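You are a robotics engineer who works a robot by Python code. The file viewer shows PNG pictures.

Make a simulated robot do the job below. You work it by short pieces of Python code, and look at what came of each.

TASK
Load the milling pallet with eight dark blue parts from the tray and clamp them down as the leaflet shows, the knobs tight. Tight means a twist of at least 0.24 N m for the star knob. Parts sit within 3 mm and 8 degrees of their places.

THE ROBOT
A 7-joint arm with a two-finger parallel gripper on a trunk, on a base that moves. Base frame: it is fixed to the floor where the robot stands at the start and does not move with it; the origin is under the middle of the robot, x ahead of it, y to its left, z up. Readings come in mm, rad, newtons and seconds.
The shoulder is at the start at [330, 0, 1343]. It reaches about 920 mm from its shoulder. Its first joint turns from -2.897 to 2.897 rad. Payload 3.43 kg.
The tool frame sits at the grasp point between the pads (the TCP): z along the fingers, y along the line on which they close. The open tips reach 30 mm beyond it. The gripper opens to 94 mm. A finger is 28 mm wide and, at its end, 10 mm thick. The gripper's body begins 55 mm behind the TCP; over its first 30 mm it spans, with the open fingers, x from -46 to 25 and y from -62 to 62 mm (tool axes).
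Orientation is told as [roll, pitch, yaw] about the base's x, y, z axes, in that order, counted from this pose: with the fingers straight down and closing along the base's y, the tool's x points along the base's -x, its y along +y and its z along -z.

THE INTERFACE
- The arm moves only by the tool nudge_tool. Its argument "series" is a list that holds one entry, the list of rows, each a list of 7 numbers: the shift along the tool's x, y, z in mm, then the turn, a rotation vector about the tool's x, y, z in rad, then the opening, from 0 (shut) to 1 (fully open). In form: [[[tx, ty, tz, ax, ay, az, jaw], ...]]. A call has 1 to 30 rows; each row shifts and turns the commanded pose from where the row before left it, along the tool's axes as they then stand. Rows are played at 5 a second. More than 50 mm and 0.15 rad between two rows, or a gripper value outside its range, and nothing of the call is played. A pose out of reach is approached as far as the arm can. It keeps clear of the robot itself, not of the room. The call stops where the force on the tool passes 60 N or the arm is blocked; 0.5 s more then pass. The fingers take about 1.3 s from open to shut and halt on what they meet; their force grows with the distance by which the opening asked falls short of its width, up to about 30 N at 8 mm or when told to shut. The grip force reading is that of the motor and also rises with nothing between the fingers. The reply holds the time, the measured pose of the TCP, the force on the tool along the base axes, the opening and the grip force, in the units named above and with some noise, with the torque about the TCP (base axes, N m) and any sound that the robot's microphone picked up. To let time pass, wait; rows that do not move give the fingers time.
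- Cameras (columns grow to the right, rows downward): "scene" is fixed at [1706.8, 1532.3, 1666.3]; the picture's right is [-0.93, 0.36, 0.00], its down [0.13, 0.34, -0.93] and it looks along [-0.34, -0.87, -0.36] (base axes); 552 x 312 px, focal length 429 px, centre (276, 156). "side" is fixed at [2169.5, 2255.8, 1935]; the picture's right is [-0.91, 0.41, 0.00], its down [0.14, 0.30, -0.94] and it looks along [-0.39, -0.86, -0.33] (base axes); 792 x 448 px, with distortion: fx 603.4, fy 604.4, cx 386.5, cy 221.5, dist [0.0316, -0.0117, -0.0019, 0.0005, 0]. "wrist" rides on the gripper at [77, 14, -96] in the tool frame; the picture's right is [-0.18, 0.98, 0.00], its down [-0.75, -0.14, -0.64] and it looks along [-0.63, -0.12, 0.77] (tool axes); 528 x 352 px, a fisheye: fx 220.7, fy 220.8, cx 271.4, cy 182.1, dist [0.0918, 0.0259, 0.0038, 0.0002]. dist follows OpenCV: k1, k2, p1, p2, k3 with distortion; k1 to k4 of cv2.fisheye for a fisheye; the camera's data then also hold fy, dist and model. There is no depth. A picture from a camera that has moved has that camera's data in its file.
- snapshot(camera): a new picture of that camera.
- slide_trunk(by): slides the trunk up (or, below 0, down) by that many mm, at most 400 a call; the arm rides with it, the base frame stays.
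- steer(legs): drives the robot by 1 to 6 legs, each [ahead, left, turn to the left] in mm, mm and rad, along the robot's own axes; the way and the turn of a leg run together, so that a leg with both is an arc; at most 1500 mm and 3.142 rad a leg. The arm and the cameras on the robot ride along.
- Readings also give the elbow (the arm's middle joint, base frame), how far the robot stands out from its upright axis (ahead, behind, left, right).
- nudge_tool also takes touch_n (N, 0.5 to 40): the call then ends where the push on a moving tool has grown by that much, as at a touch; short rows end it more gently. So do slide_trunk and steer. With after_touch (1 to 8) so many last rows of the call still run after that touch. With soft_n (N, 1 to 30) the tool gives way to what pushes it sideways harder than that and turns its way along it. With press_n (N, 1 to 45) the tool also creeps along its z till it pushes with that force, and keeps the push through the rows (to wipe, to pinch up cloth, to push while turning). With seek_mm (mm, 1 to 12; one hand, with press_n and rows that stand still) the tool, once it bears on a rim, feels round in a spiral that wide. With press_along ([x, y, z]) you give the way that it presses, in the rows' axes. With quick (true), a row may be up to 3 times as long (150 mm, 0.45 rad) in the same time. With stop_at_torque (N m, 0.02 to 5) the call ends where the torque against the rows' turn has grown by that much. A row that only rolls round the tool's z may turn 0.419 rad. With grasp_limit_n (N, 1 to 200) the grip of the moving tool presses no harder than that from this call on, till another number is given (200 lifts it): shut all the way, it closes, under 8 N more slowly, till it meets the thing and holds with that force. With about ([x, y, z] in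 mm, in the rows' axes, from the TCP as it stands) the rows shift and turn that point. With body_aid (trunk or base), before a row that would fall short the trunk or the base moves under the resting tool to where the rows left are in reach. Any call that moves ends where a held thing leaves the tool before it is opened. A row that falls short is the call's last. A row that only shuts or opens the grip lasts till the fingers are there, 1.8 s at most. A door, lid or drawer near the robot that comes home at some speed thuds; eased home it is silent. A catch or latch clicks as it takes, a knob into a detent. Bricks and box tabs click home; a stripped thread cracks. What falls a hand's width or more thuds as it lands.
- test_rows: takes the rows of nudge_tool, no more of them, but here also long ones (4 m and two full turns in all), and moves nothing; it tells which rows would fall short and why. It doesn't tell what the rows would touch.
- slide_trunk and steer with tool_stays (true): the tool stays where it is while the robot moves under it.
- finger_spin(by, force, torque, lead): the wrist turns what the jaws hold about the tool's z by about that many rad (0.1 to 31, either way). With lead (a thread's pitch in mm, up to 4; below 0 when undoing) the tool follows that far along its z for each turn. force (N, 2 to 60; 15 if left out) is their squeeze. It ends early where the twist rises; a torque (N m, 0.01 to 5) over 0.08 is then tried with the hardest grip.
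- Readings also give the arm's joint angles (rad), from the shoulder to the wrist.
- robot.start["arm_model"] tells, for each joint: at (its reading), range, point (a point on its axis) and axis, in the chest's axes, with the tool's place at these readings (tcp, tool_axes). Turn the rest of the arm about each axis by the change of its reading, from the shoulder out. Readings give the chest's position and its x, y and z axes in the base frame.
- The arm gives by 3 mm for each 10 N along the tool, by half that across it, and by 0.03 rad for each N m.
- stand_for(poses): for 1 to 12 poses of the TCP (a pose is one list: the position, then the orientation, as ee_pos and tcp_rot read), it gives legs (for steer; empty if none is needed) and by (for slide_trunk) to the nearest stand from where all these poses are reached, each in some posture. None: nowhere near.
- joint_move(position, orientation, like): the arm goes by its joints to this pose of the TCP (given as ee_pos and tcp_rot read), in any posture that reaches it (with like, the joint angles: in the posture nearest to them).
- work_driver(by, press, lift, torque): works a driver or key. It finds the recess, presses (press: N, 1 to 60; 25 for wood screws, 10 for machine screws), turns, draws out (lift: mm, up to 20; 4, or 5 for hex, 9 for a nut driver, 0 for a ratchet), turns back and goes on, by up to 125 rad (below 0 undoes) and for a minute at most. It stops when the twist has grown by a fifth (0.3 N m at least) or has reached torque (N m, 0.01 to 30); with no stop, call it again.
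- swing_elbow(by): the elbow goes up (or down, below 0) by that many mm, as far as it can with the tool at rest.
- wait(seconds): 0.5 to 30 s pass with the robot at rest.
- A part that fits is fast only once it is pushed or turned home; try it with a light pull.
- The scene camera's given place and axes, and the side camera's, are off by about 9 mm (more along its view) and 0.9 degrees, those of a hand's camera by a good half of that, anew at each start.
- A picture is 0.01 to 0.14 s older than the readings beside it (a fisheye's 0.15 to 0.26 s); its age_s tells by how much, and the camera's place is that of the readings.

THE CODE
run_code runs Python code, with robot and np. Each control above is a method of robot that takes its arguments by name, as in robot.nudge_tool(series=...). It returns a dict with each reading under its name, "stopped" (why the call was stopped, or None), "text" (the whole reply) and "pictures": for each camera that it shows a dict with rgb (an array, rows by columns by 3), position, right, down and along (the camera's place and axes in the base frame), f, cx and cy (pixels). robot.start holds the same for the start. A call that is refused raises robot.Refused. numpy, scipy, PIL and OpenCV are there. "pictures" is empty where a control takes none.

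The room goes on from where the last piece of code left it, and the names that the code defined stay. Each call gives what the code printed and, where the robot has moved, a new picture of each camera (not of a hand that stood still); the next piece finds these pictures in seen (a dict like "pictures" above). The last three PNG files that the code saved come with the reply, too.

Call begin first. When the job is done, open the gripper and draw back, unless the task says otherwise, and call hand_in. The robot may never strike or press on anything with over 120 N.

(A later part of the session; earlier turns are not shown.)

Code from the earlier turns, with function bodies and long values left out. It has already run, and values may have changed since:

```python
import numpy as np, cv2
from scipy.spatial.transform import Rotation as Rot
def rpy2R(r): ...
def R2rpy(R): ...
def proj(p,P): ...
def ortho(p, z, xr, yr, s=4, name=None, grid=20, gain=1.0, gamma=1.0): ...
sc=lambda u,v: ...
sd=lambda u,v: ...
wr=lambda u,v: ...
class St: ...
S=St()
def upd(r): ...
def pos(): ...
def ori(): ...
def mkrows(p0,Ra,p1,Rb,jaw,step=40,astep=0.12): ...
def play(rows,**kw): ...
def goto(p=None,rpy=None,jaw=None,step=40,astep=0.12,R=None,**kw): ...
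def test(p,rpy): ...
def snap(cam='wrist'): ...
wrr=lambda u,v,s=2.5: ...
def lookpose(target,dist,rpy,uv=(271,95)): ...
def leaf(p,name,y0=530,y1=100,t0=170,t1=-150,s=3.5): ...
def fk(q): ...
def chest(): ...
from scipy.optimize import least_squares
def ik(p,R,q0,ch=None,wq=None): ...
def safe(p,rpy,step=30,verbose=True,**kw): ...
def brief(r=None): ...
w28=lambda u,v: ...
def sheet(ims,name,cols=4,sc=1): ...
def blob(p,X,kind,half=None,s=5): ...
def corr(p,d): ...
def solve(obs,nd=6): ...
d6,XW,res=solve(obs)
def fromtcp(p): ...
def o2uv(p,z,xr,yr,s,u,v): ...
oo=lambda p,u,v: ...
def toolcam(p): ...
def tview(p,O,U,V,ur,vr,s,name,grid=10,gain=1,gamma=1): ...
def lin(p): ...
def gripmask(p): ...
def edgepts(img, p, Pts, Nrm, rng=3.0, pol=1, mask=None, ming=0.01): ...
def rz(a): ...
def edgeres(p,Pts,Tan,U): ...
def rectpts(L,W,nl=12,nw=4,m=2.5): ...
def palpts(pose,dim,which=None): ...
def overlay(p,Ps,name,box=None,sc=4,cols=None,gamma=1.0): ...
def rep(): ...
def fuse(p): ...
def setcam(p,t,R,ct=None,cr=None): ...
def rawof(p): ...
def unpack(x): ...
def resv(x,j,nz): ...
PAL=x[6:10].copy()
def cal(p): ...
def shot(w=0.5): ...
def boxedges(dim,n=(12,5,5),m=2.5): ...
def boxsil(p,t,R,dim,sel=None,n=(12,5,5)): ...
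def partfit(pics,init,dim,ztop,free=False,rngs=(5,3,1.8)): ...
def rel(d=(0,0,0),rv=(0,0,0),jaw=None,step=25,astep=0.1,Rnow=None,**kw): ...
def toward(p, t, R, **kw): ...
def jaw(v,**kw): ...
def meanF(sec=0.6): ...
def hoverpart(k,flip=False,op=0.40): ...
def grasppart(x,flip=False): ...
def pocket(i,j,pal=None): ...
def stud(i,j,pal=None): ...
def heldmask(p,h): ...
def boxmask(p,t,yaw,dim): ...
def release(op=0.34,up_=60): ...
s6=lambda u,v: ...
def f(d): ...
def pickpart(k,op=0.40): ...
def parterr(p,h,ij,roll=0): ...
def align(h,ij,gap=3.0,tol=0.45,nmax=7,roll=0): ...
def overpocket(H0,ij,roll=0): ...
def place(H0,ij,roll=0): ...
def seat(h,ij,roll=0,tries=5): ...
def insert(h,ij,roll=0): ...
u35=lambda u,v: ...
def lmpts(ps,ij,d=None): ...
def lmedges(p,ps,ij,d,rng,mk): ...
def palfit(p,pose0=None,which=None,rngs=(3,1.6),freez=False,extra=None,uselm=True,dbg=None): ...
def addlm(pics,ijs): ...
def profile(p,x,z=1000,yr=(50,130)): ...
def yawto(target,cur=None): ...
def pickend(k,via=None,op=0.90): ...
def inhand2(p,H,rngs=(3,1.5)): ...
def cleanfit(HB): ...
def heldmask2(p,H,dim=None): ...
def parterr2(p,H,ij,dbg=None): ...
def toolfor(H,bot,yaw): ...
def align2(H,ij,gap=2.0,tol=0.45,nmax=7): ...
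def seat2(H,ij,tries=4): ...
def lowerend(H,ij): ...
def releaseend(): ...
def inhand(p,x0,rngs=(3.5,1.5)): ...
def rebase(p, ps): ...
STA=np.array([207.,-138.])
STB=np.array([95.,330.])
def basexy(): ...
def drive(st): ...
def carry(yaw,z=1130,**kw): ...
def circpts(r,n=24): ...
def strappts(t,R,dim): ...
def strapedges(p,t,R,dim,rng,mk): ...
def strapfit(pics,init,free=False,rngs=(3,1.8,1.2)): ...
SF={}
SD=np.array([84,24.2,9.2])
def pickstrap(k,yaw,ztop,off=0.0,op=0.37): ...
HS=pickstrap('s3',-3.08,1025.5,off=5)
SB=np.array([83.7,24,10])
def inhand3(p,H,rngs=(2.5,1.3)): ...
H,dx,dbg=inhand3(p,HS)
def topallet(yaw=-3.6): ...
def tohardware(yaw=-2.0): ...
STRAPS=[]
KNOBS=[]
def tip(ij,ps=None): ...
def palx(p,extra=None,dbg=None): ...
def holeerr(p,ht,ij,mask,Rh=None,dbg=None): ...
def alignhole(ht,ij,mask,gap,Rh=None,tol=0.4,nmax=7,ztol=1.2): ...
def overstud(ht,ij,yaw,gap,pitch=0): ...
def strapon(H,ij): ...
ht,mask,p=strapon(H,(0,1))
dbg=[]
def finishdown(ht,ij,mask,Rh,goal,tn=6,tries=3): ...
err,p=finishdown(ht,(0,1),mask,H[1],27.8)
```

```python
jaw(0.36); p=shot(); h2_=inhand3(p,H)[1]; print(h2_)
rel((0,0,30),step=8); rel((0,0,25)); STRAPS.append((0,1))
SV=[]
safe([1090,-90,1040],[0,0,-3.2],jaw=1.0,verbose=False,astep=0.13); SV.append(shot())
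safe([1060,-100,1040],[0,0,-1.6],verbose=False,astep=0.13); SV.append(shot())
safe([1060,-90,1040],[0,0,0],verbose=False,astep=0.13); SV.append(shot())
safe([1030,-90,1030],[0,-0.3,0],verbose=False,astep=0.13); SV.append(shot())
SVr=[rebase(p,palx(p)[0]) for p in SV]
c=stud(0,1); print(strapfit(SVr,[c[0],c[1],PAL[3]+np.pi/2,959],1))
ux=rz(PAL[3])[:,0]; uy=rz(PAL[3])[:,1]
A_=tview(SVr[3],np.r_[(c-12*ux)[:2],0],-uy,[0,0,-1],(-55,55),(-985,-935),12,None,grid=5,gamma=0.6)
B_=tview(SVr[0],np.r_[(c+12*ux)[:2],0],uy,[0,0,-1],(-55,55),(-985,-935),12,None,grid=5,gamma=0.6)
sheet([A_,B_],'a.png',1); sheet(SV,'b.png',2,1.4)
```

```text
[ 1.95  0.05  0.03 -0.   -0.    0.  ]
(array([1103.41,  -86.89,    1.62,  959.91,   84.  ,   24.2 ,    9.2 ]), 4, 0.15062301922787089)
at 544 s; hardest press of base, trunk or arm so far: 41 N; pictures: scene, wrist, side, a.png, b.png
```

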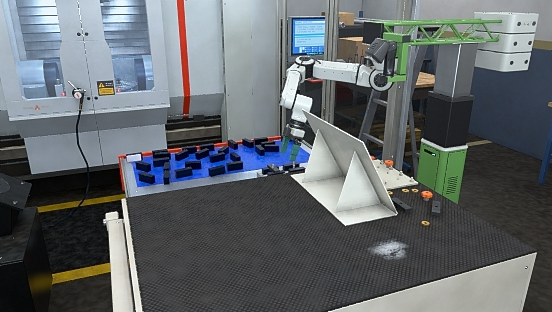

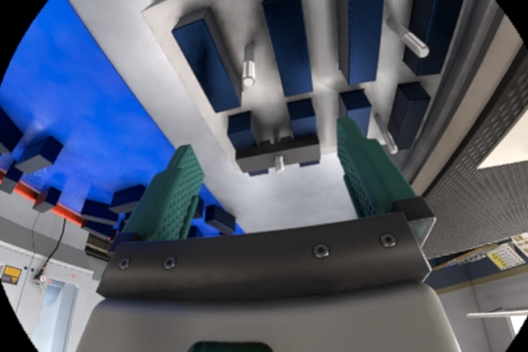

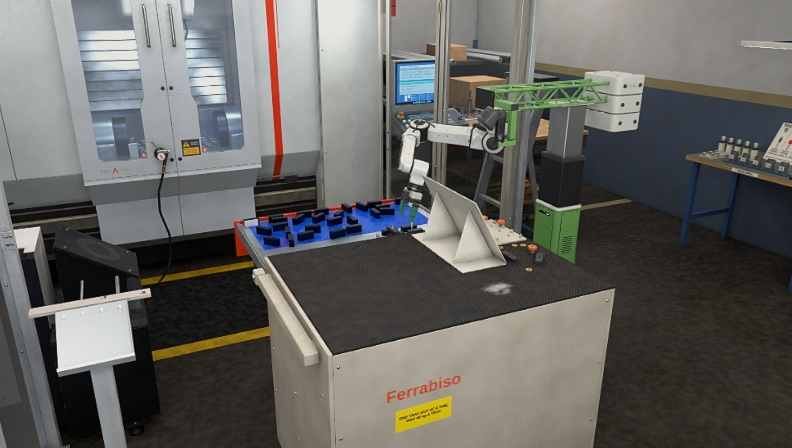

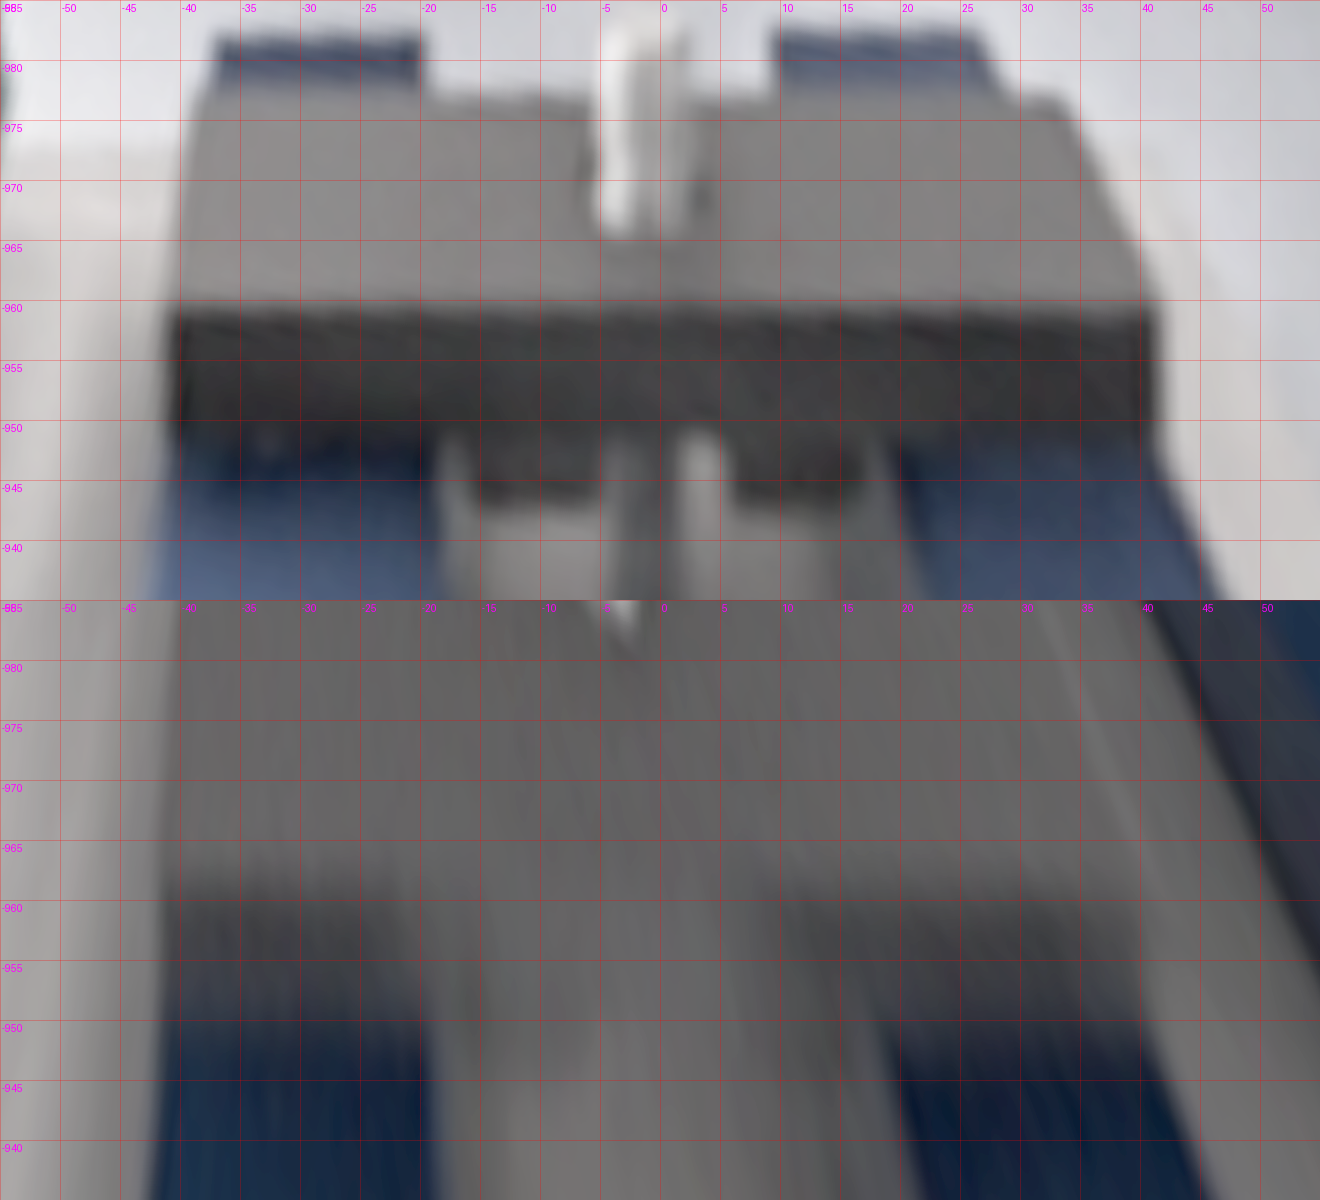

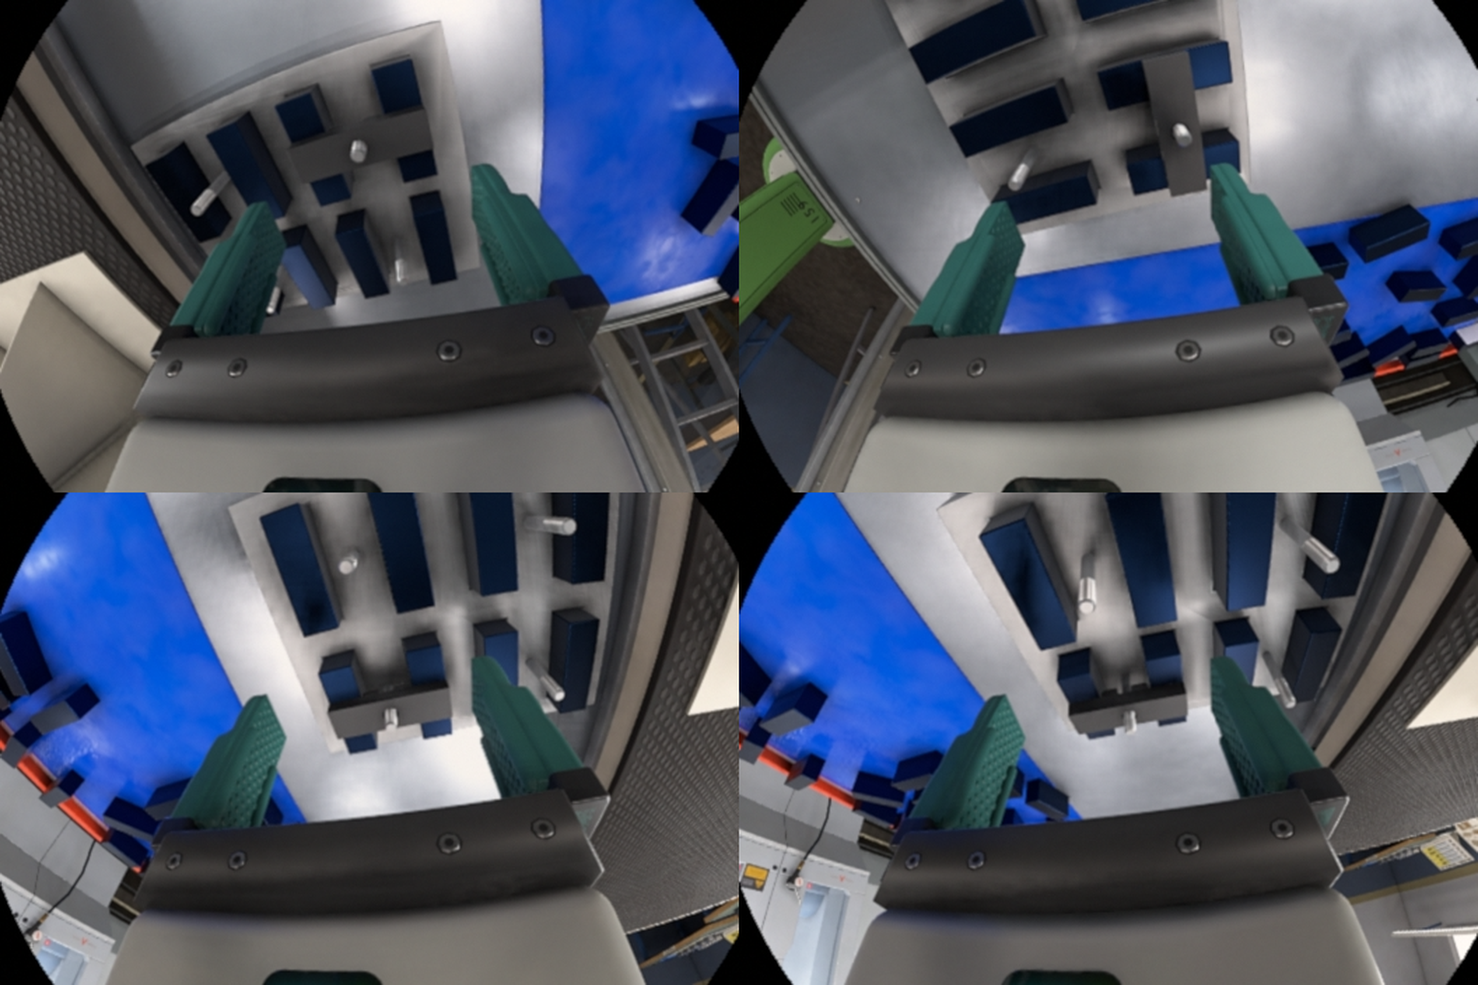

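```python
def dostrap(k,yaw,ztop,ij,off=0.0,via=None):
    HS=pickstrap(k,yaw,ztop,off=off); rel((0,0,1128-pos()[2]))
    if via is not None: carry(via)
    topallet()
    safe([880,-120,1040],[0,0,-4.3],verbose=False,astep=0.13)
    p=shot(); H,dx,dbg=inhand3(p,HS); print('inhand',H[0],dx[:3],dx[3:]*1000,len(dbg[1]))
    overlay(p,[dbg[1],proj(dbg[2],dbg[0])],'a.png',(170,30,350,220),4,gamma=0.7)
    assert len(dbg[1])>20 and max(abs(dx[:3]))<1.8
    rel((0,0,35))
    return H
def strapdown(H,ij):
    ht,mask,p=strapon(H,ij)
    r=rel((0,0,-40),step=2,touch_n=4)
    err,p=finishdown(ht,ij,mask,H[1],25.5); overlay(p,[],'b.png',(100,0,480,240),3.5,gamma=0.7)
    if err[2]>24.6:
        jaw(0.36); rel((0,0,30),step=8); rel((0,0,50)); STRAPS.append(ij)
        if pos()[1]>-30: rel((0,-80,0))
        return True
    print('NOT DOWN'); return False
safe([1000,-100,1080],[0,0,-0.8],verbose=False,astep=0.13)
tohardware()
H=dostrap('s4',-3.14,1025.5,(1,1),off=0.0); strapdown(H,(1,1)); brief()
```

```text
base [90.9, 320.4, 0.009] tcp [747.9, 326.6, 1129.7] w 93.9
s4 fit [ 817.18  131.02   -3.13 1025.5 ] was [ 815.85  133.57   -3.13 1025.5 ] 0.2801145987415747
Traceback (most recent call last):
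  File "code70", line 22, in <module>
    H=dostrap('s4',-3.14,1025.5,(1,1),off=0.0); strapdown(H,(1,1)); brief()
  File "code70", line 2, in dostrap
    HS=pickstrap(k,yaw,ztop,off=off); rel((0,0,1128-pos()[2]))
  File "code65", line 10, in pickstrap
    assert np.linalg.norm(y[:2]-x[:2])<2.5 and abs(y[2]-x[2])<0.05
           ^^^^^^^^^^^^^^^^^^^^^^^^^^^^^^^^^^^^^^^^^^^^^^^^^^^^^^^
AssertionError
at 557 s; hardest press of base, trunk or arm so far: 41 N; pictures: scene, wrist, side
```

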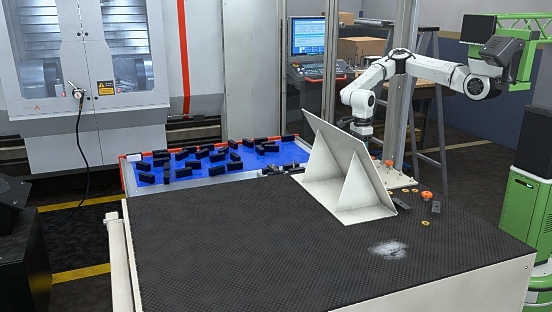

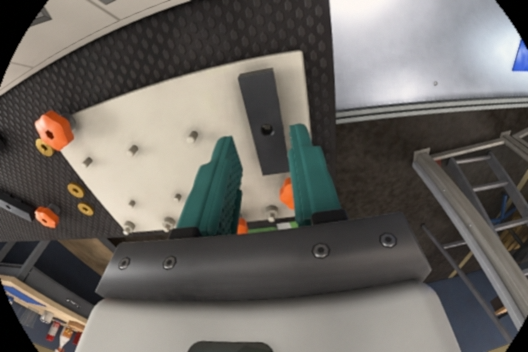

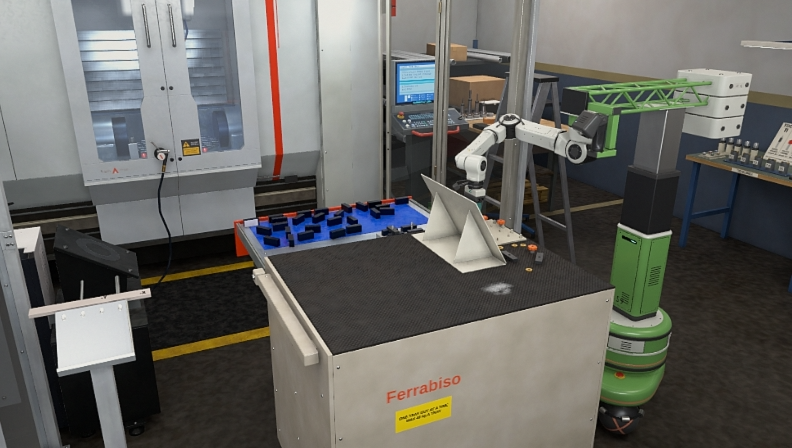

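```python
p=shot(); y,_,e=strapfit([p],[817,131,-3.13,1025.5]); print(y,e); overlay(p,[strappts(y[[0,1,3]],rz(y[2]),SD)[0]],'c.png',(170,30,350,220),4,gamma=0.7)
SF['s4']=(y,1,e)
H=dostrap('s4',-3.14,1025.5,(1,1),off=0.0); strapdown(H,(1,1)); brief()
```

```text
[ 817.33  131.07   -3.13 1025.5    84.     24.2     9.2 ] 0.26491650803303934
s4 fit [ 816.18  132.05   -3.14 1025.5 ] was [ 817.33  131.07   -3.13 1025.5 ] 0.2584173703910978
  d [ 0.28 -2.07  0.06] [-0.56 -2.66  3.8 ] 0.18726456517263973
  d [ 0.26  0.68 -0.32] [-0.86 -2.11  1.12] 0.2473108096169246
closed 23.7 [0.05 0.31 0.08]
lifted w 23.7 dF [ 0.86 -0.18 -1.98] None
base [207.9, -136.7, 0.011] tcp [871.2, -139.7, 1129.1] w 23.7
inhand [-0.16  0.05 21.59] [-0.47  0.05  0.27] [ 0.31 -0.34  0.5 ] 27
  err [ -1.08  -0.64 -20.88] rv [-1.61  7.01  2.37] n 69 pal [ 0.49  0.08 -0.22] F [-0.22, 0.14, -1.81]
  err [ 0.1  -0.21 -7.67] rv [ 6.25 -3.98 -6.82] n 68 pal [0.17 0.37 0.22] F [0.02, 0.04, -1.9]
  down [-0.27  0.12 25.18] [ 4.23 -4.12 -6.02] [-0.36  0.2  -1.71]
t 588.0 pos [1006.7, -93.4, 1062.8] rot [0.004, 0.003, 1.627] F [1.1, -0.3, 0.7] T [-0.02, 0.0, 0.0] w 33.9 g 0.1 q [0.744, 1.801, -1.904, 1.693, -1.368, 1.223, 2.4] elb [829.6, -352.2, 1376.2]
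at 588 s; hardest press of base, trunk or arm so far: 41 N; pictures: scene, wrist, side, c.png, a.png, b.png
```

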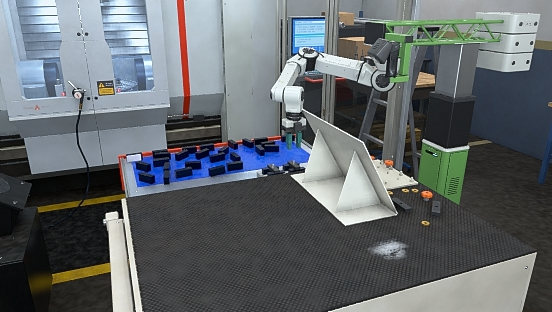

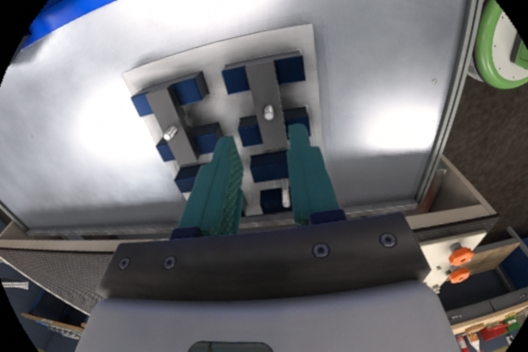

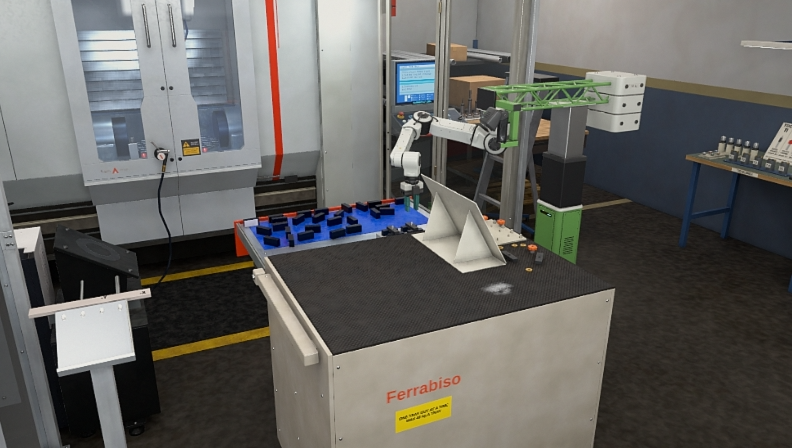

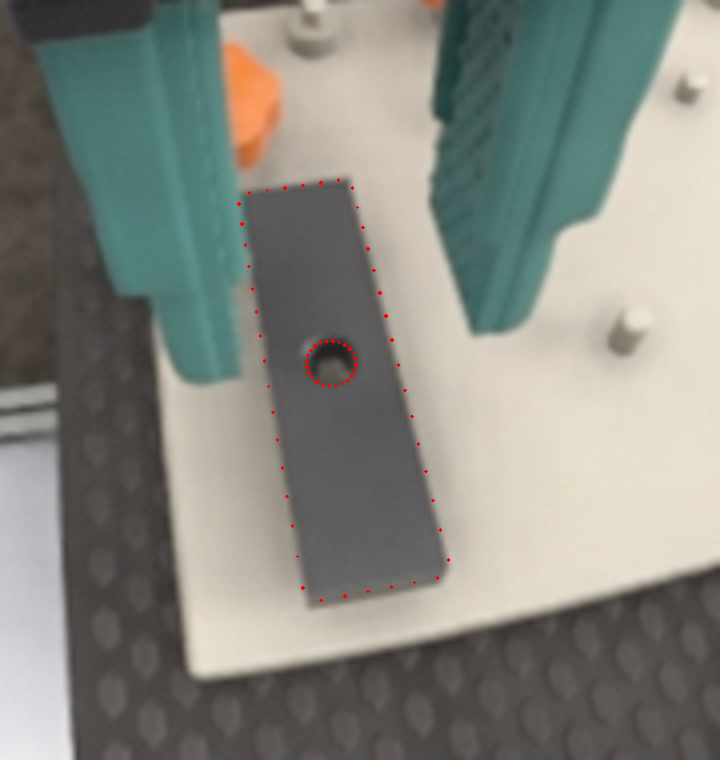

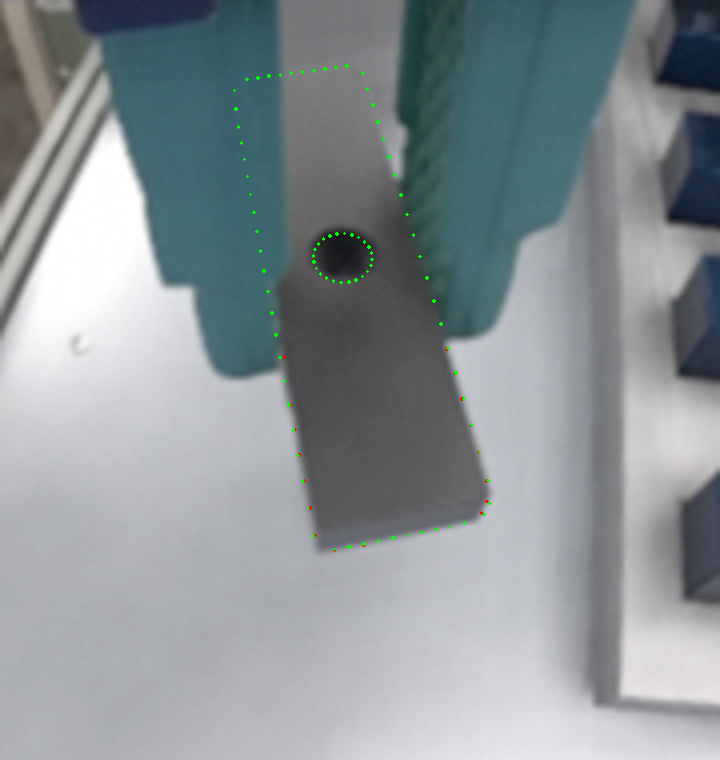

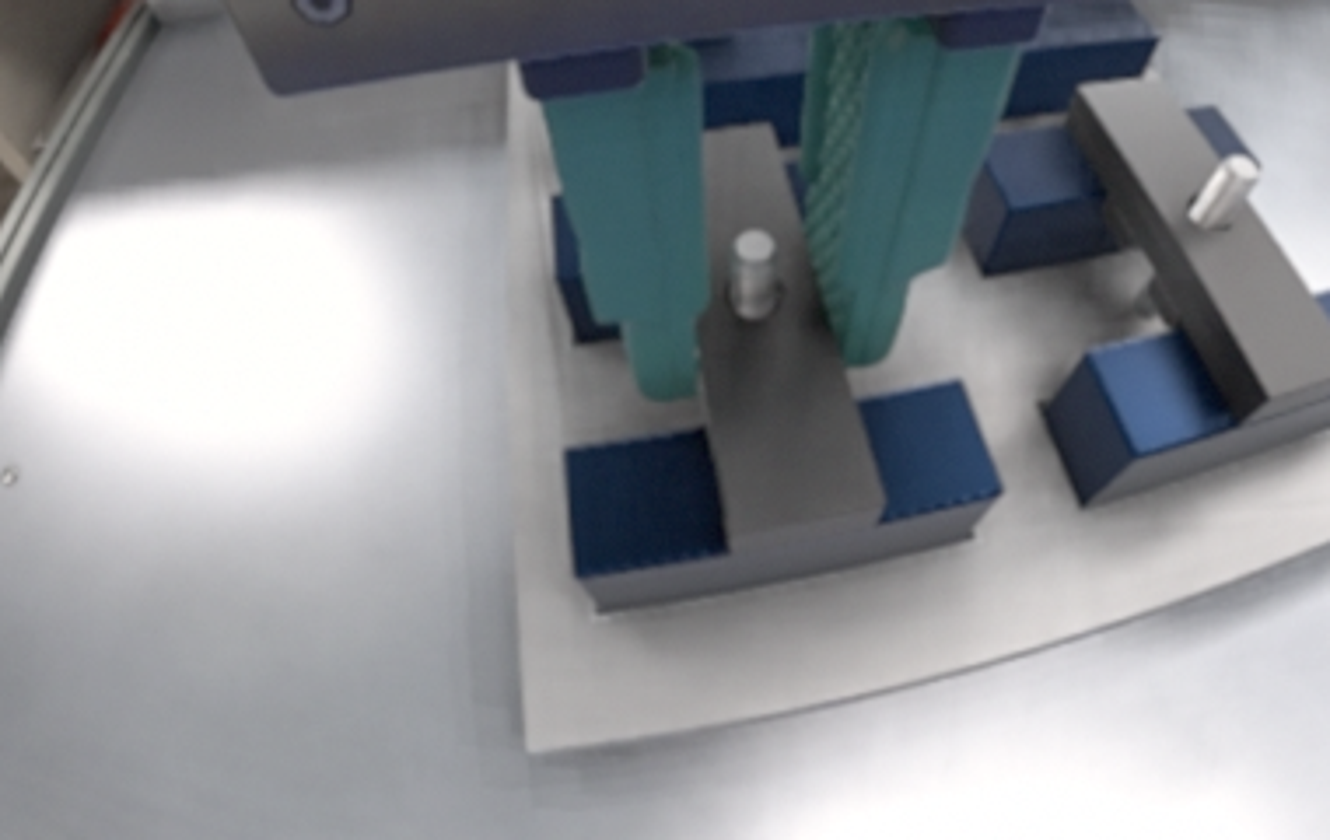

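```python
def pickstrap(k,yaw,ztop,off=0.0,op=0.37):
    x=SF[k][0][:4].copy(); x[2]=yaw+((x[2]-yaw+np.pi/2)%np.pi-np.pi/2); x[3]=ztop
    def gp(y):
        R=rpy2R([0,0,y[2]]); return y[[0,1,3]]-R[:,0]*off+[0,0,20.5],R
    g,R=gp(x)
    safe(np.r_[g[:2],1115],[0,0,x[2]],jaw=op,step=30,astep=0.13,verbose=False)
    safe(g+[0,0,32],[0,0,x[2]],verbose=False,step=20)
    p=shot(); y,_,e=strapfit([p],x,rngs=(4,3,1.8,1.2)); print(k,'fit',y[:4],'was',x,e)
    assert np.linalg.norm(y[:2]-x[:2])<4.5 and abs(y[2]-x[2])<0.05 and e<0.6
    g,R=gp(y); toward(p,g+[0,0,14],R,step=10)
    p=shot(); y,_,e=strapfit([p],y[:4]); g,R=gp(y); r=toward(p,g,R,touch_n=4,step=5)
    if r['stopped']: brief(); raise RuntimeError('touch')
    for i in range(3):
        p=shot(); y2,_,e=strapfit([p],y[:4]); g,R=gp(y2); d=g-p['T']; rv=Rot.from_matrix(R@p['Rt'].T).as_rotvec(); print('  d',d,rv*1000,e)
        if max(abs(d[:2]))<0.8 and abs(d[2])<0.9 and max(abs(rv))<0.008: break
        if i<2: toward(p,g,R)
    F0=np.array(S.last['mean force'])
    jaw(0.0); F=meanF(); print('closed',S.last['width'],F-F0)
    r=rel((0,0,22),step=4,touch_n=6); F=meanF(); print('lifted w',S.last['width'],'dF',F-F0,r['stopped'])
    assert 22<S.last['width']<25.5 and not r['stopped']
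    th=p['Rt'].T@(y2[[0,1,3]]-p['T']); th[1]=0
    return th,p['Rt'].T@rz(R2rpy(p['Rt'])[2])
def back(): 
    safe([950,-130,1085],[0,0,-3.6],verbose=False,astep=0.13); tohardware()
back()
H=dostrap('s2',-2.3,1017.7,(0,0)); strapdown(H,(0,0)); brief()
```

```text
base [92.4, 331.7, 0.001] tcp [759.3, 325.5, 1132.9] w 33.9
s2 fit [ 779.73  552.4    -2.3  1017.7 ] was [ 779.69  552.9    -2.3  1017.7 ] 0.17971905409906164
  d [ 0.2  -0.57  0.33] [3.12 1.35 2.98] 0.23490762948424193
closed 23.6 [-0.2  -0.13  0.34]
lifted w 23.6 dF [-0.12 -0.12 -2.06] None
base [209.0, -139.2, -0.001] tcp [865.7, -142.1, 1129.3] w 23.6
inhand [-0.44 -0.01 20.3 ] [-0.19 -0.01  0.13] [ 0.24 -0.21 -0.19] 26
  err [  2.43   0.3  -19.31] rv [-4.68  7.61 -3.98] n 102 pal [-0.71  0.32 -0.33] F [-0.02, -0.04, -1.99]
  err [-0.36  1.04 -8.15] rv [ 2.49 -1.8   1.54] n 97 pal [ 0.01 -0.04 -0.1 ] F [-0.07, -0.42, -1.68]
  err [ 0.26  0.53 -7.69] rv [ 2.72 -2.13  1.81] n 98 pal [-0.71  0.82 -0.31] F [-0.05, 0.2, -1.86]
  err [ 0.12 -0.78 -8.45] rv [ 3.1  -2.31  1.74] n 98 pal [-0.95  0.44 -0.23] F [-0.19, 0.02, -1.97]
  err [-0.05 -0.42 -7.83] rv [ 2.5  -1.36  1.54] n 99 pal [-0.2   0.1   0.07] F [0.21, 0.25, -1.8]
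  err [-0.07  0.48 -7.71] rv [ 3.07 -2.25  1.63] n 98 pal [-0.29  0.61 -0.14] F [-0.15, -0.36, -2.29]
  err [ 0.56  0.12 -7.59] rv [ 3.09 -2.23  1.67] n 99 pal [-0.6  -0.46 -0.02] F [-0.08, 0.1, -1.98]
  down [-0.67 -0.47 22.04] [ 3.14 -2.47  1.6 ] [-1.78  0.1  -2.4 ]
  down [-0.   -0.2  25.89] [0.86 0.   2.19] [-0.25 -0.92  2.56]
t 641.0 pos [1097.2, -56.0, 1055.6] rot [0.004, 0.001, 1.619] F [0.3, 0.7, -0.1] T [0.02, 0.01, -0.01] w 33.8 g 0.1 q [0.506, 1.698, -1.876, 1.286, -1.354, 1.319, 2.257] elb [878.6, -289.5, 1335.7]
at 641 s; hardest press of base, trunk or arm so far: 41 N; pictures: scene, wrist, side, a.png, b.png
```

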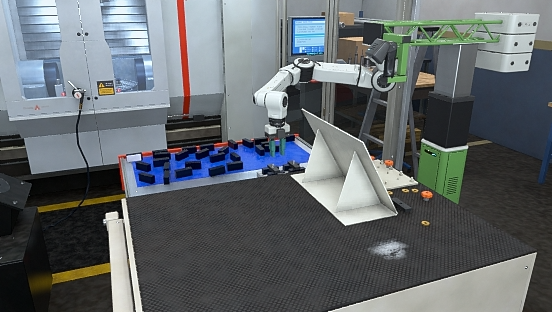

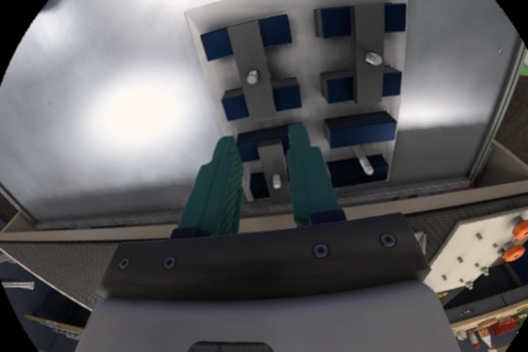

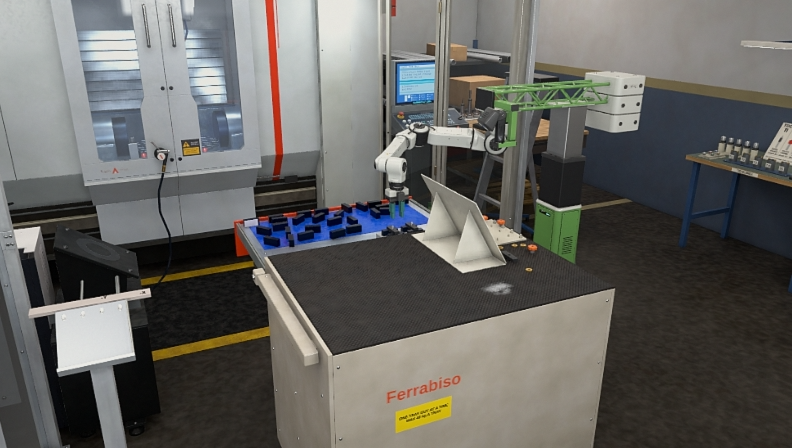

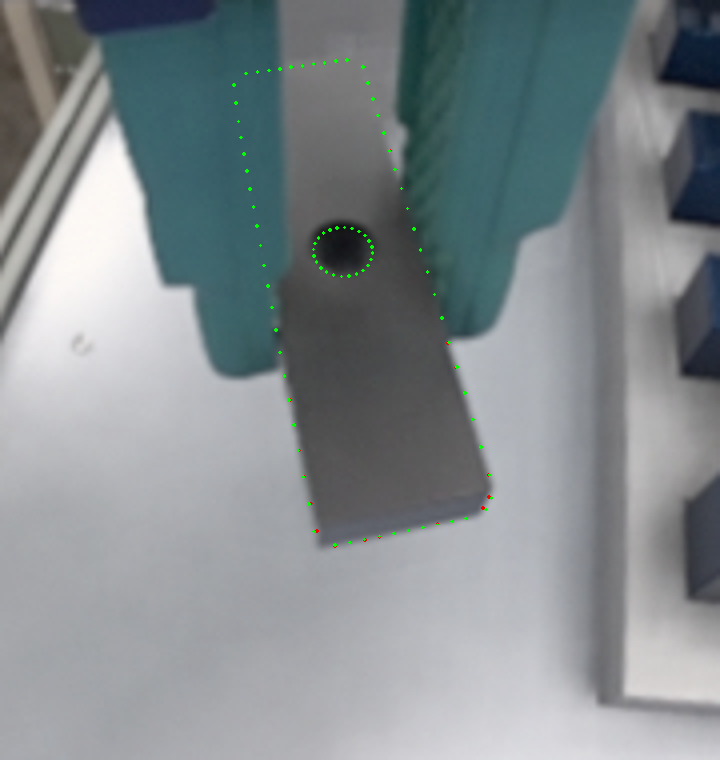

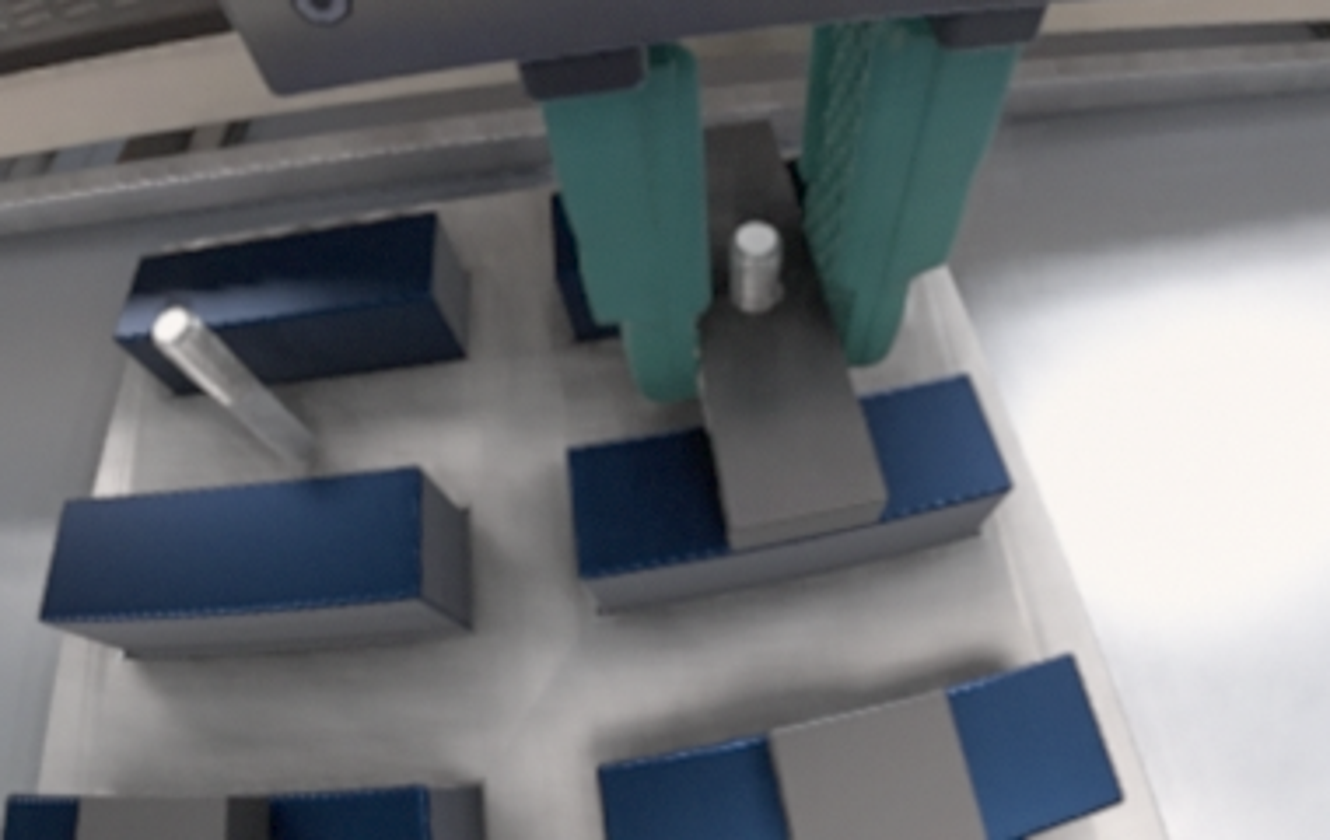

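```python
back()
HS=pickstrap('s1',-1.58,1017.6,op=0.35); brief()
rel((-20,0,1128-pos()[2])); carry(-2.6); topallet()
safe([880,-120,1040],[0,0,-4.3],verbose=False,astep=0.13)
p=shot(); H,dx,dbg=inhand3(p,HS); print('inhand',H[0],dx[:3],dx[3:]*1000,len(dbg[1]))
overlay(p,[dbg[1],proj(dbg[2],dbg[0])],'a.png',(170,30,350,220),4,gamma=0.7)
assert len(dbg[1])>20 and max(abs(dx[:3]))<1.8
rel((0,0,35)); strapdown(H,(1,0)); brief()
```

```text
base [92.1, 313.5, 0.009] tcp [749.9, 327.4, 1134.2] w 33.8
s1 fit [ 874.27  491.48   -1.58 1017.6 ] was [ 873.44  491.21   -1.58 1017.6 ] 0.1446314793570529
  d [-0.1  -0.66 -1.51] [-1.53  2.62 -3.18] 0.18046848668817128
  d [-0.53 -0.6   0.53] [-1.11  2.95 -2.53] 0.27080772318364954
closed 23.6 [-0.09  0.37  0.14]
lifted w 23.6 dF [ 0.34  0.24 -2.24] None
t 661.5 pos [874.9, 492.4, 1059.1] rot [0.004, 0.0, -1.579] F [-0.4, 0.3, -2.2] T [0.01, 0.01, -0.01] w 23.6 g 30.3 q [0.464, 1.585, -1.822, 1.616, -1.567, 1.318, -0.401] elb [772.8, 189.8, 1346.2]
   | mean force: [0.26, 0.23, -2.2]
base [207.8, -130.1, 0.0] tcp [865.5, -139.8, 1131.7] w 23.6
inhand [ 0.15  0.04 20.31] [0.78 0.04 0.34] [ 0.3  -0.24 -0.07] 28
  err [ -0.31   0.06 -22.71] rv [-6.08  6.02 -5.31] n 77 pal [-0.48 -0.43  0.85] F [0.17, 0.21, -2.1]
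  err [-0.11 -0.28 -7.53] rv [2.15 3.9  3.02] n 78 pal [ 0.49  0.16 -1.14] F [-0.24, 0.01, -2.14]
  down [ 0.84 -0.27 10.54] [3.6  3.54 3.62] [-0.21 -1.3  -1.71]
  down [-0.05 -0.33 25.29] [2.65 4.52 3.94] [ 0.86 -2.09 -1.42]
t 690.2 pos [997.3, -58.4, 1060.5] rot [-0.002, 0.003, 1.618] F [-0.7, -0.5, 0.2] T [0.02, -0.01, 0.02] w 33.8 g 0.1 q [0.689, 1.731, -1.82, 1.705, -1.443, 1.307, 2.503] elb [842.4, -339.7, 1350.2]
at 690 s; hardest press of base, trunk or arm so far: 41 N; pictures: scene, wrist, side, a.png, b.png
```

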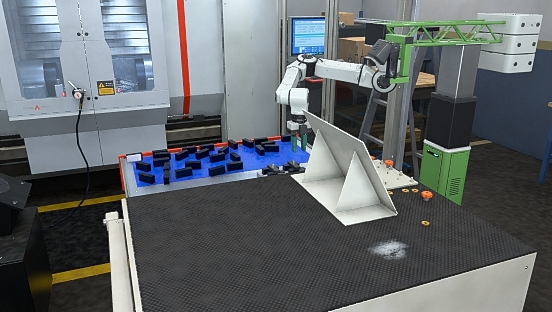

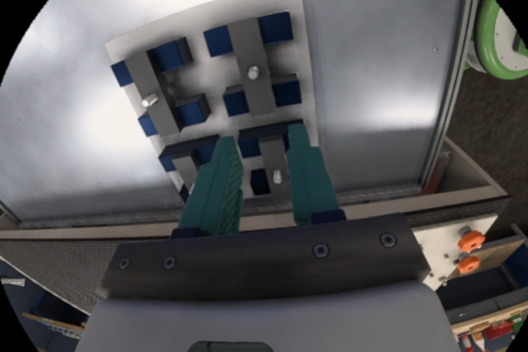

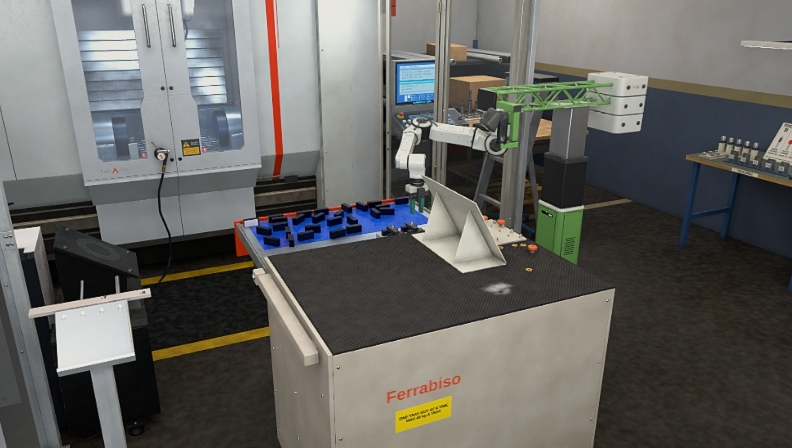

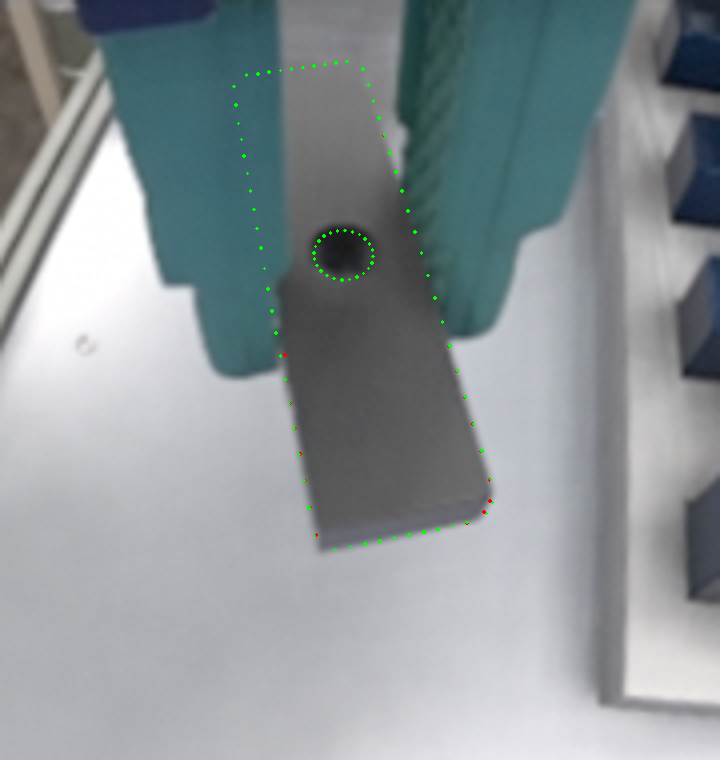

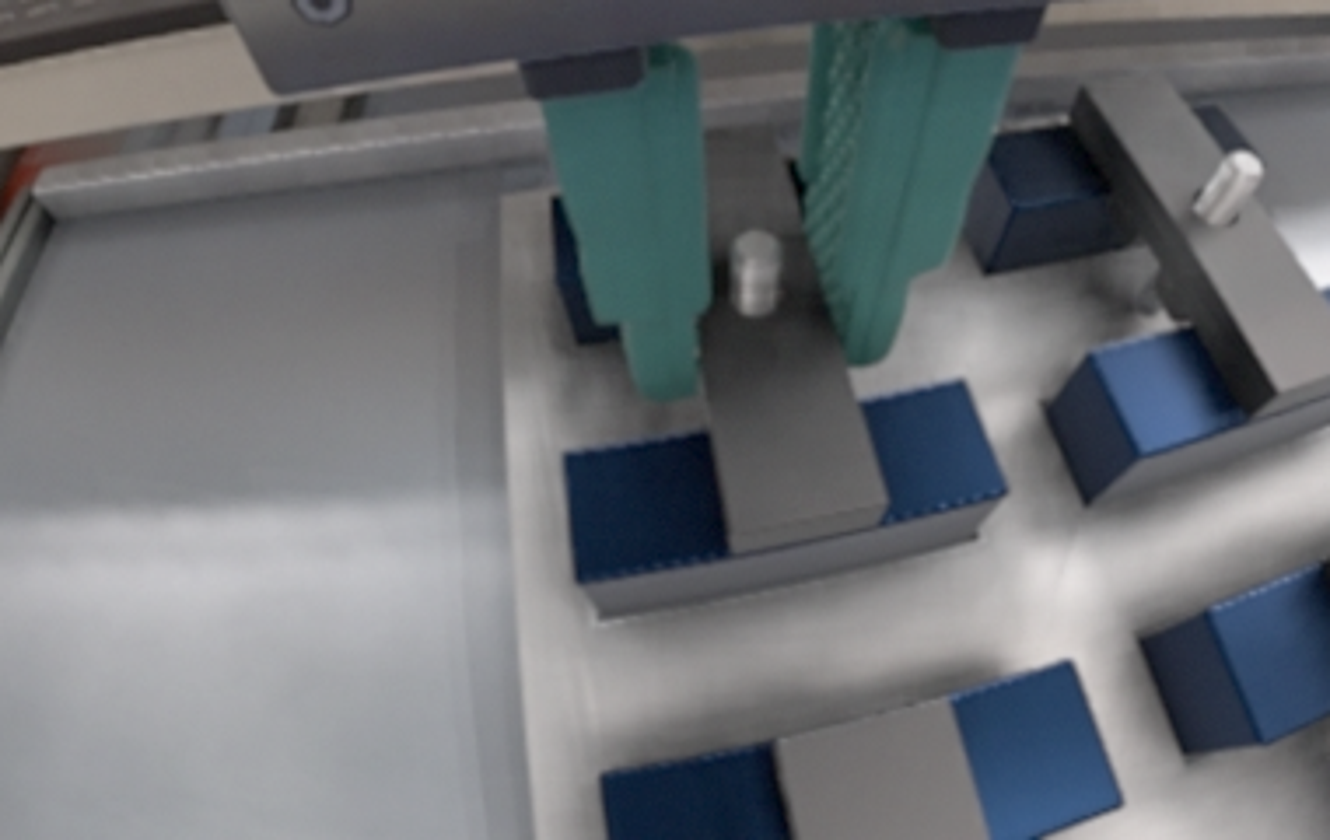

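```python
back()
WV=[]
for q,rp in (([800,400,1075],[0,0,-1.57]),([800,420,1075],[0,-0.35,-1.57]),([790,400,1075],[0,0,-0.3])):
    safe(q,rp,jaw=0.8,verbose=False,astep=0.13); WV.append(shot())
def washedges(p,t,R,r,rng,mk):
    P0,N0=circpts(r[0],36); P1,N1=circpts(r[1],20); Pp=np.vstack([P0,P1])@R.T+t; N=np.vstack([N0,-N1])@R.T
    im=lin(p); img=im[...,0]-0.6*im[...,2]
    U,s_,ok,_=edgepts(img,p,Pp,N,rng,-1,mk,0.04); return U,ok
def washpts(t,R,r):
    P0,N0=circpts(r[0],36); P1,N1=circpts(r[1],20); N=np.vstack([N0,-N1])@R.T
    return np.vstack([P0,P1])@R.T+t,np.cross(R[:,2],N)
WR=np.array([11.9,4.3])
def washfit(pics,X,free=0,rngs=(4,2,1.2)):
    x=np.r_[X,WR].astype(float); nf=(2,3,5)[free]
    for rng in rngs:
        D=[(p,)+washedges(p,x[:3],np.eye(3),x[3:],rng,gripmask(p)) for p in pics]; D=[d for d in D if d[2].sum()>15]
        def f(y):
            y=np.r_[y,x[nf:]]; Pp,Tt=washpts(y[:3],np.eye(3),y[3:]); return np.concatenate([edgeres(p,Pp[ok],Tt[ok],U[ok]) for p,U,ok in D])
        s=least_squares(f,x[:nf],loss='soft_l1',f_scale=0.4); x[:nf]=s.x
    return x,len(s.fun),float(np.median(np.abs(s.fun)))
for k in ('wA','wB','wC'): print(k,washfit(WV,XW[k],2))
A_=tview(WV[0],[0,0,1004],[0,-1,0],[-1,0,0],(-500,-300),(-900,-700),4,None,grid=10,gamma=0.7)
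B_=tview(WV[2],[0,0,1004],[0,-1,0],[-1,0,0],(-500,-300),(-900,-700),4,None,grid=10,gamma=0.7)
sheet([A_,B_],'a.png',2); overlay(WV[1],[],'b.png',(170,0,400,150),6,gamma=0.7)
```

```text
base [87.7, 333.4, 0.006] tcp [752.7, 341.1, 1141.1] w 33.8
wA (array([ 842.12,  385.47, 1003.56,   11.8 ,    4.05]), 144, 0.13031833675463794)
wB (array([ 776.16,  390.32, 1003.9 ,   11.78,    4.06]), 168, 0.1273130952237974)
wC (array([ 743.22,  402.23, 1004.1 ,   11.73,    3.96]), 163, 0.1588662161196806)
at 707 s; hardest press of base, trunk or arm so far: 41 N; pictures: scene, wrist, side, a.png, b.png
```

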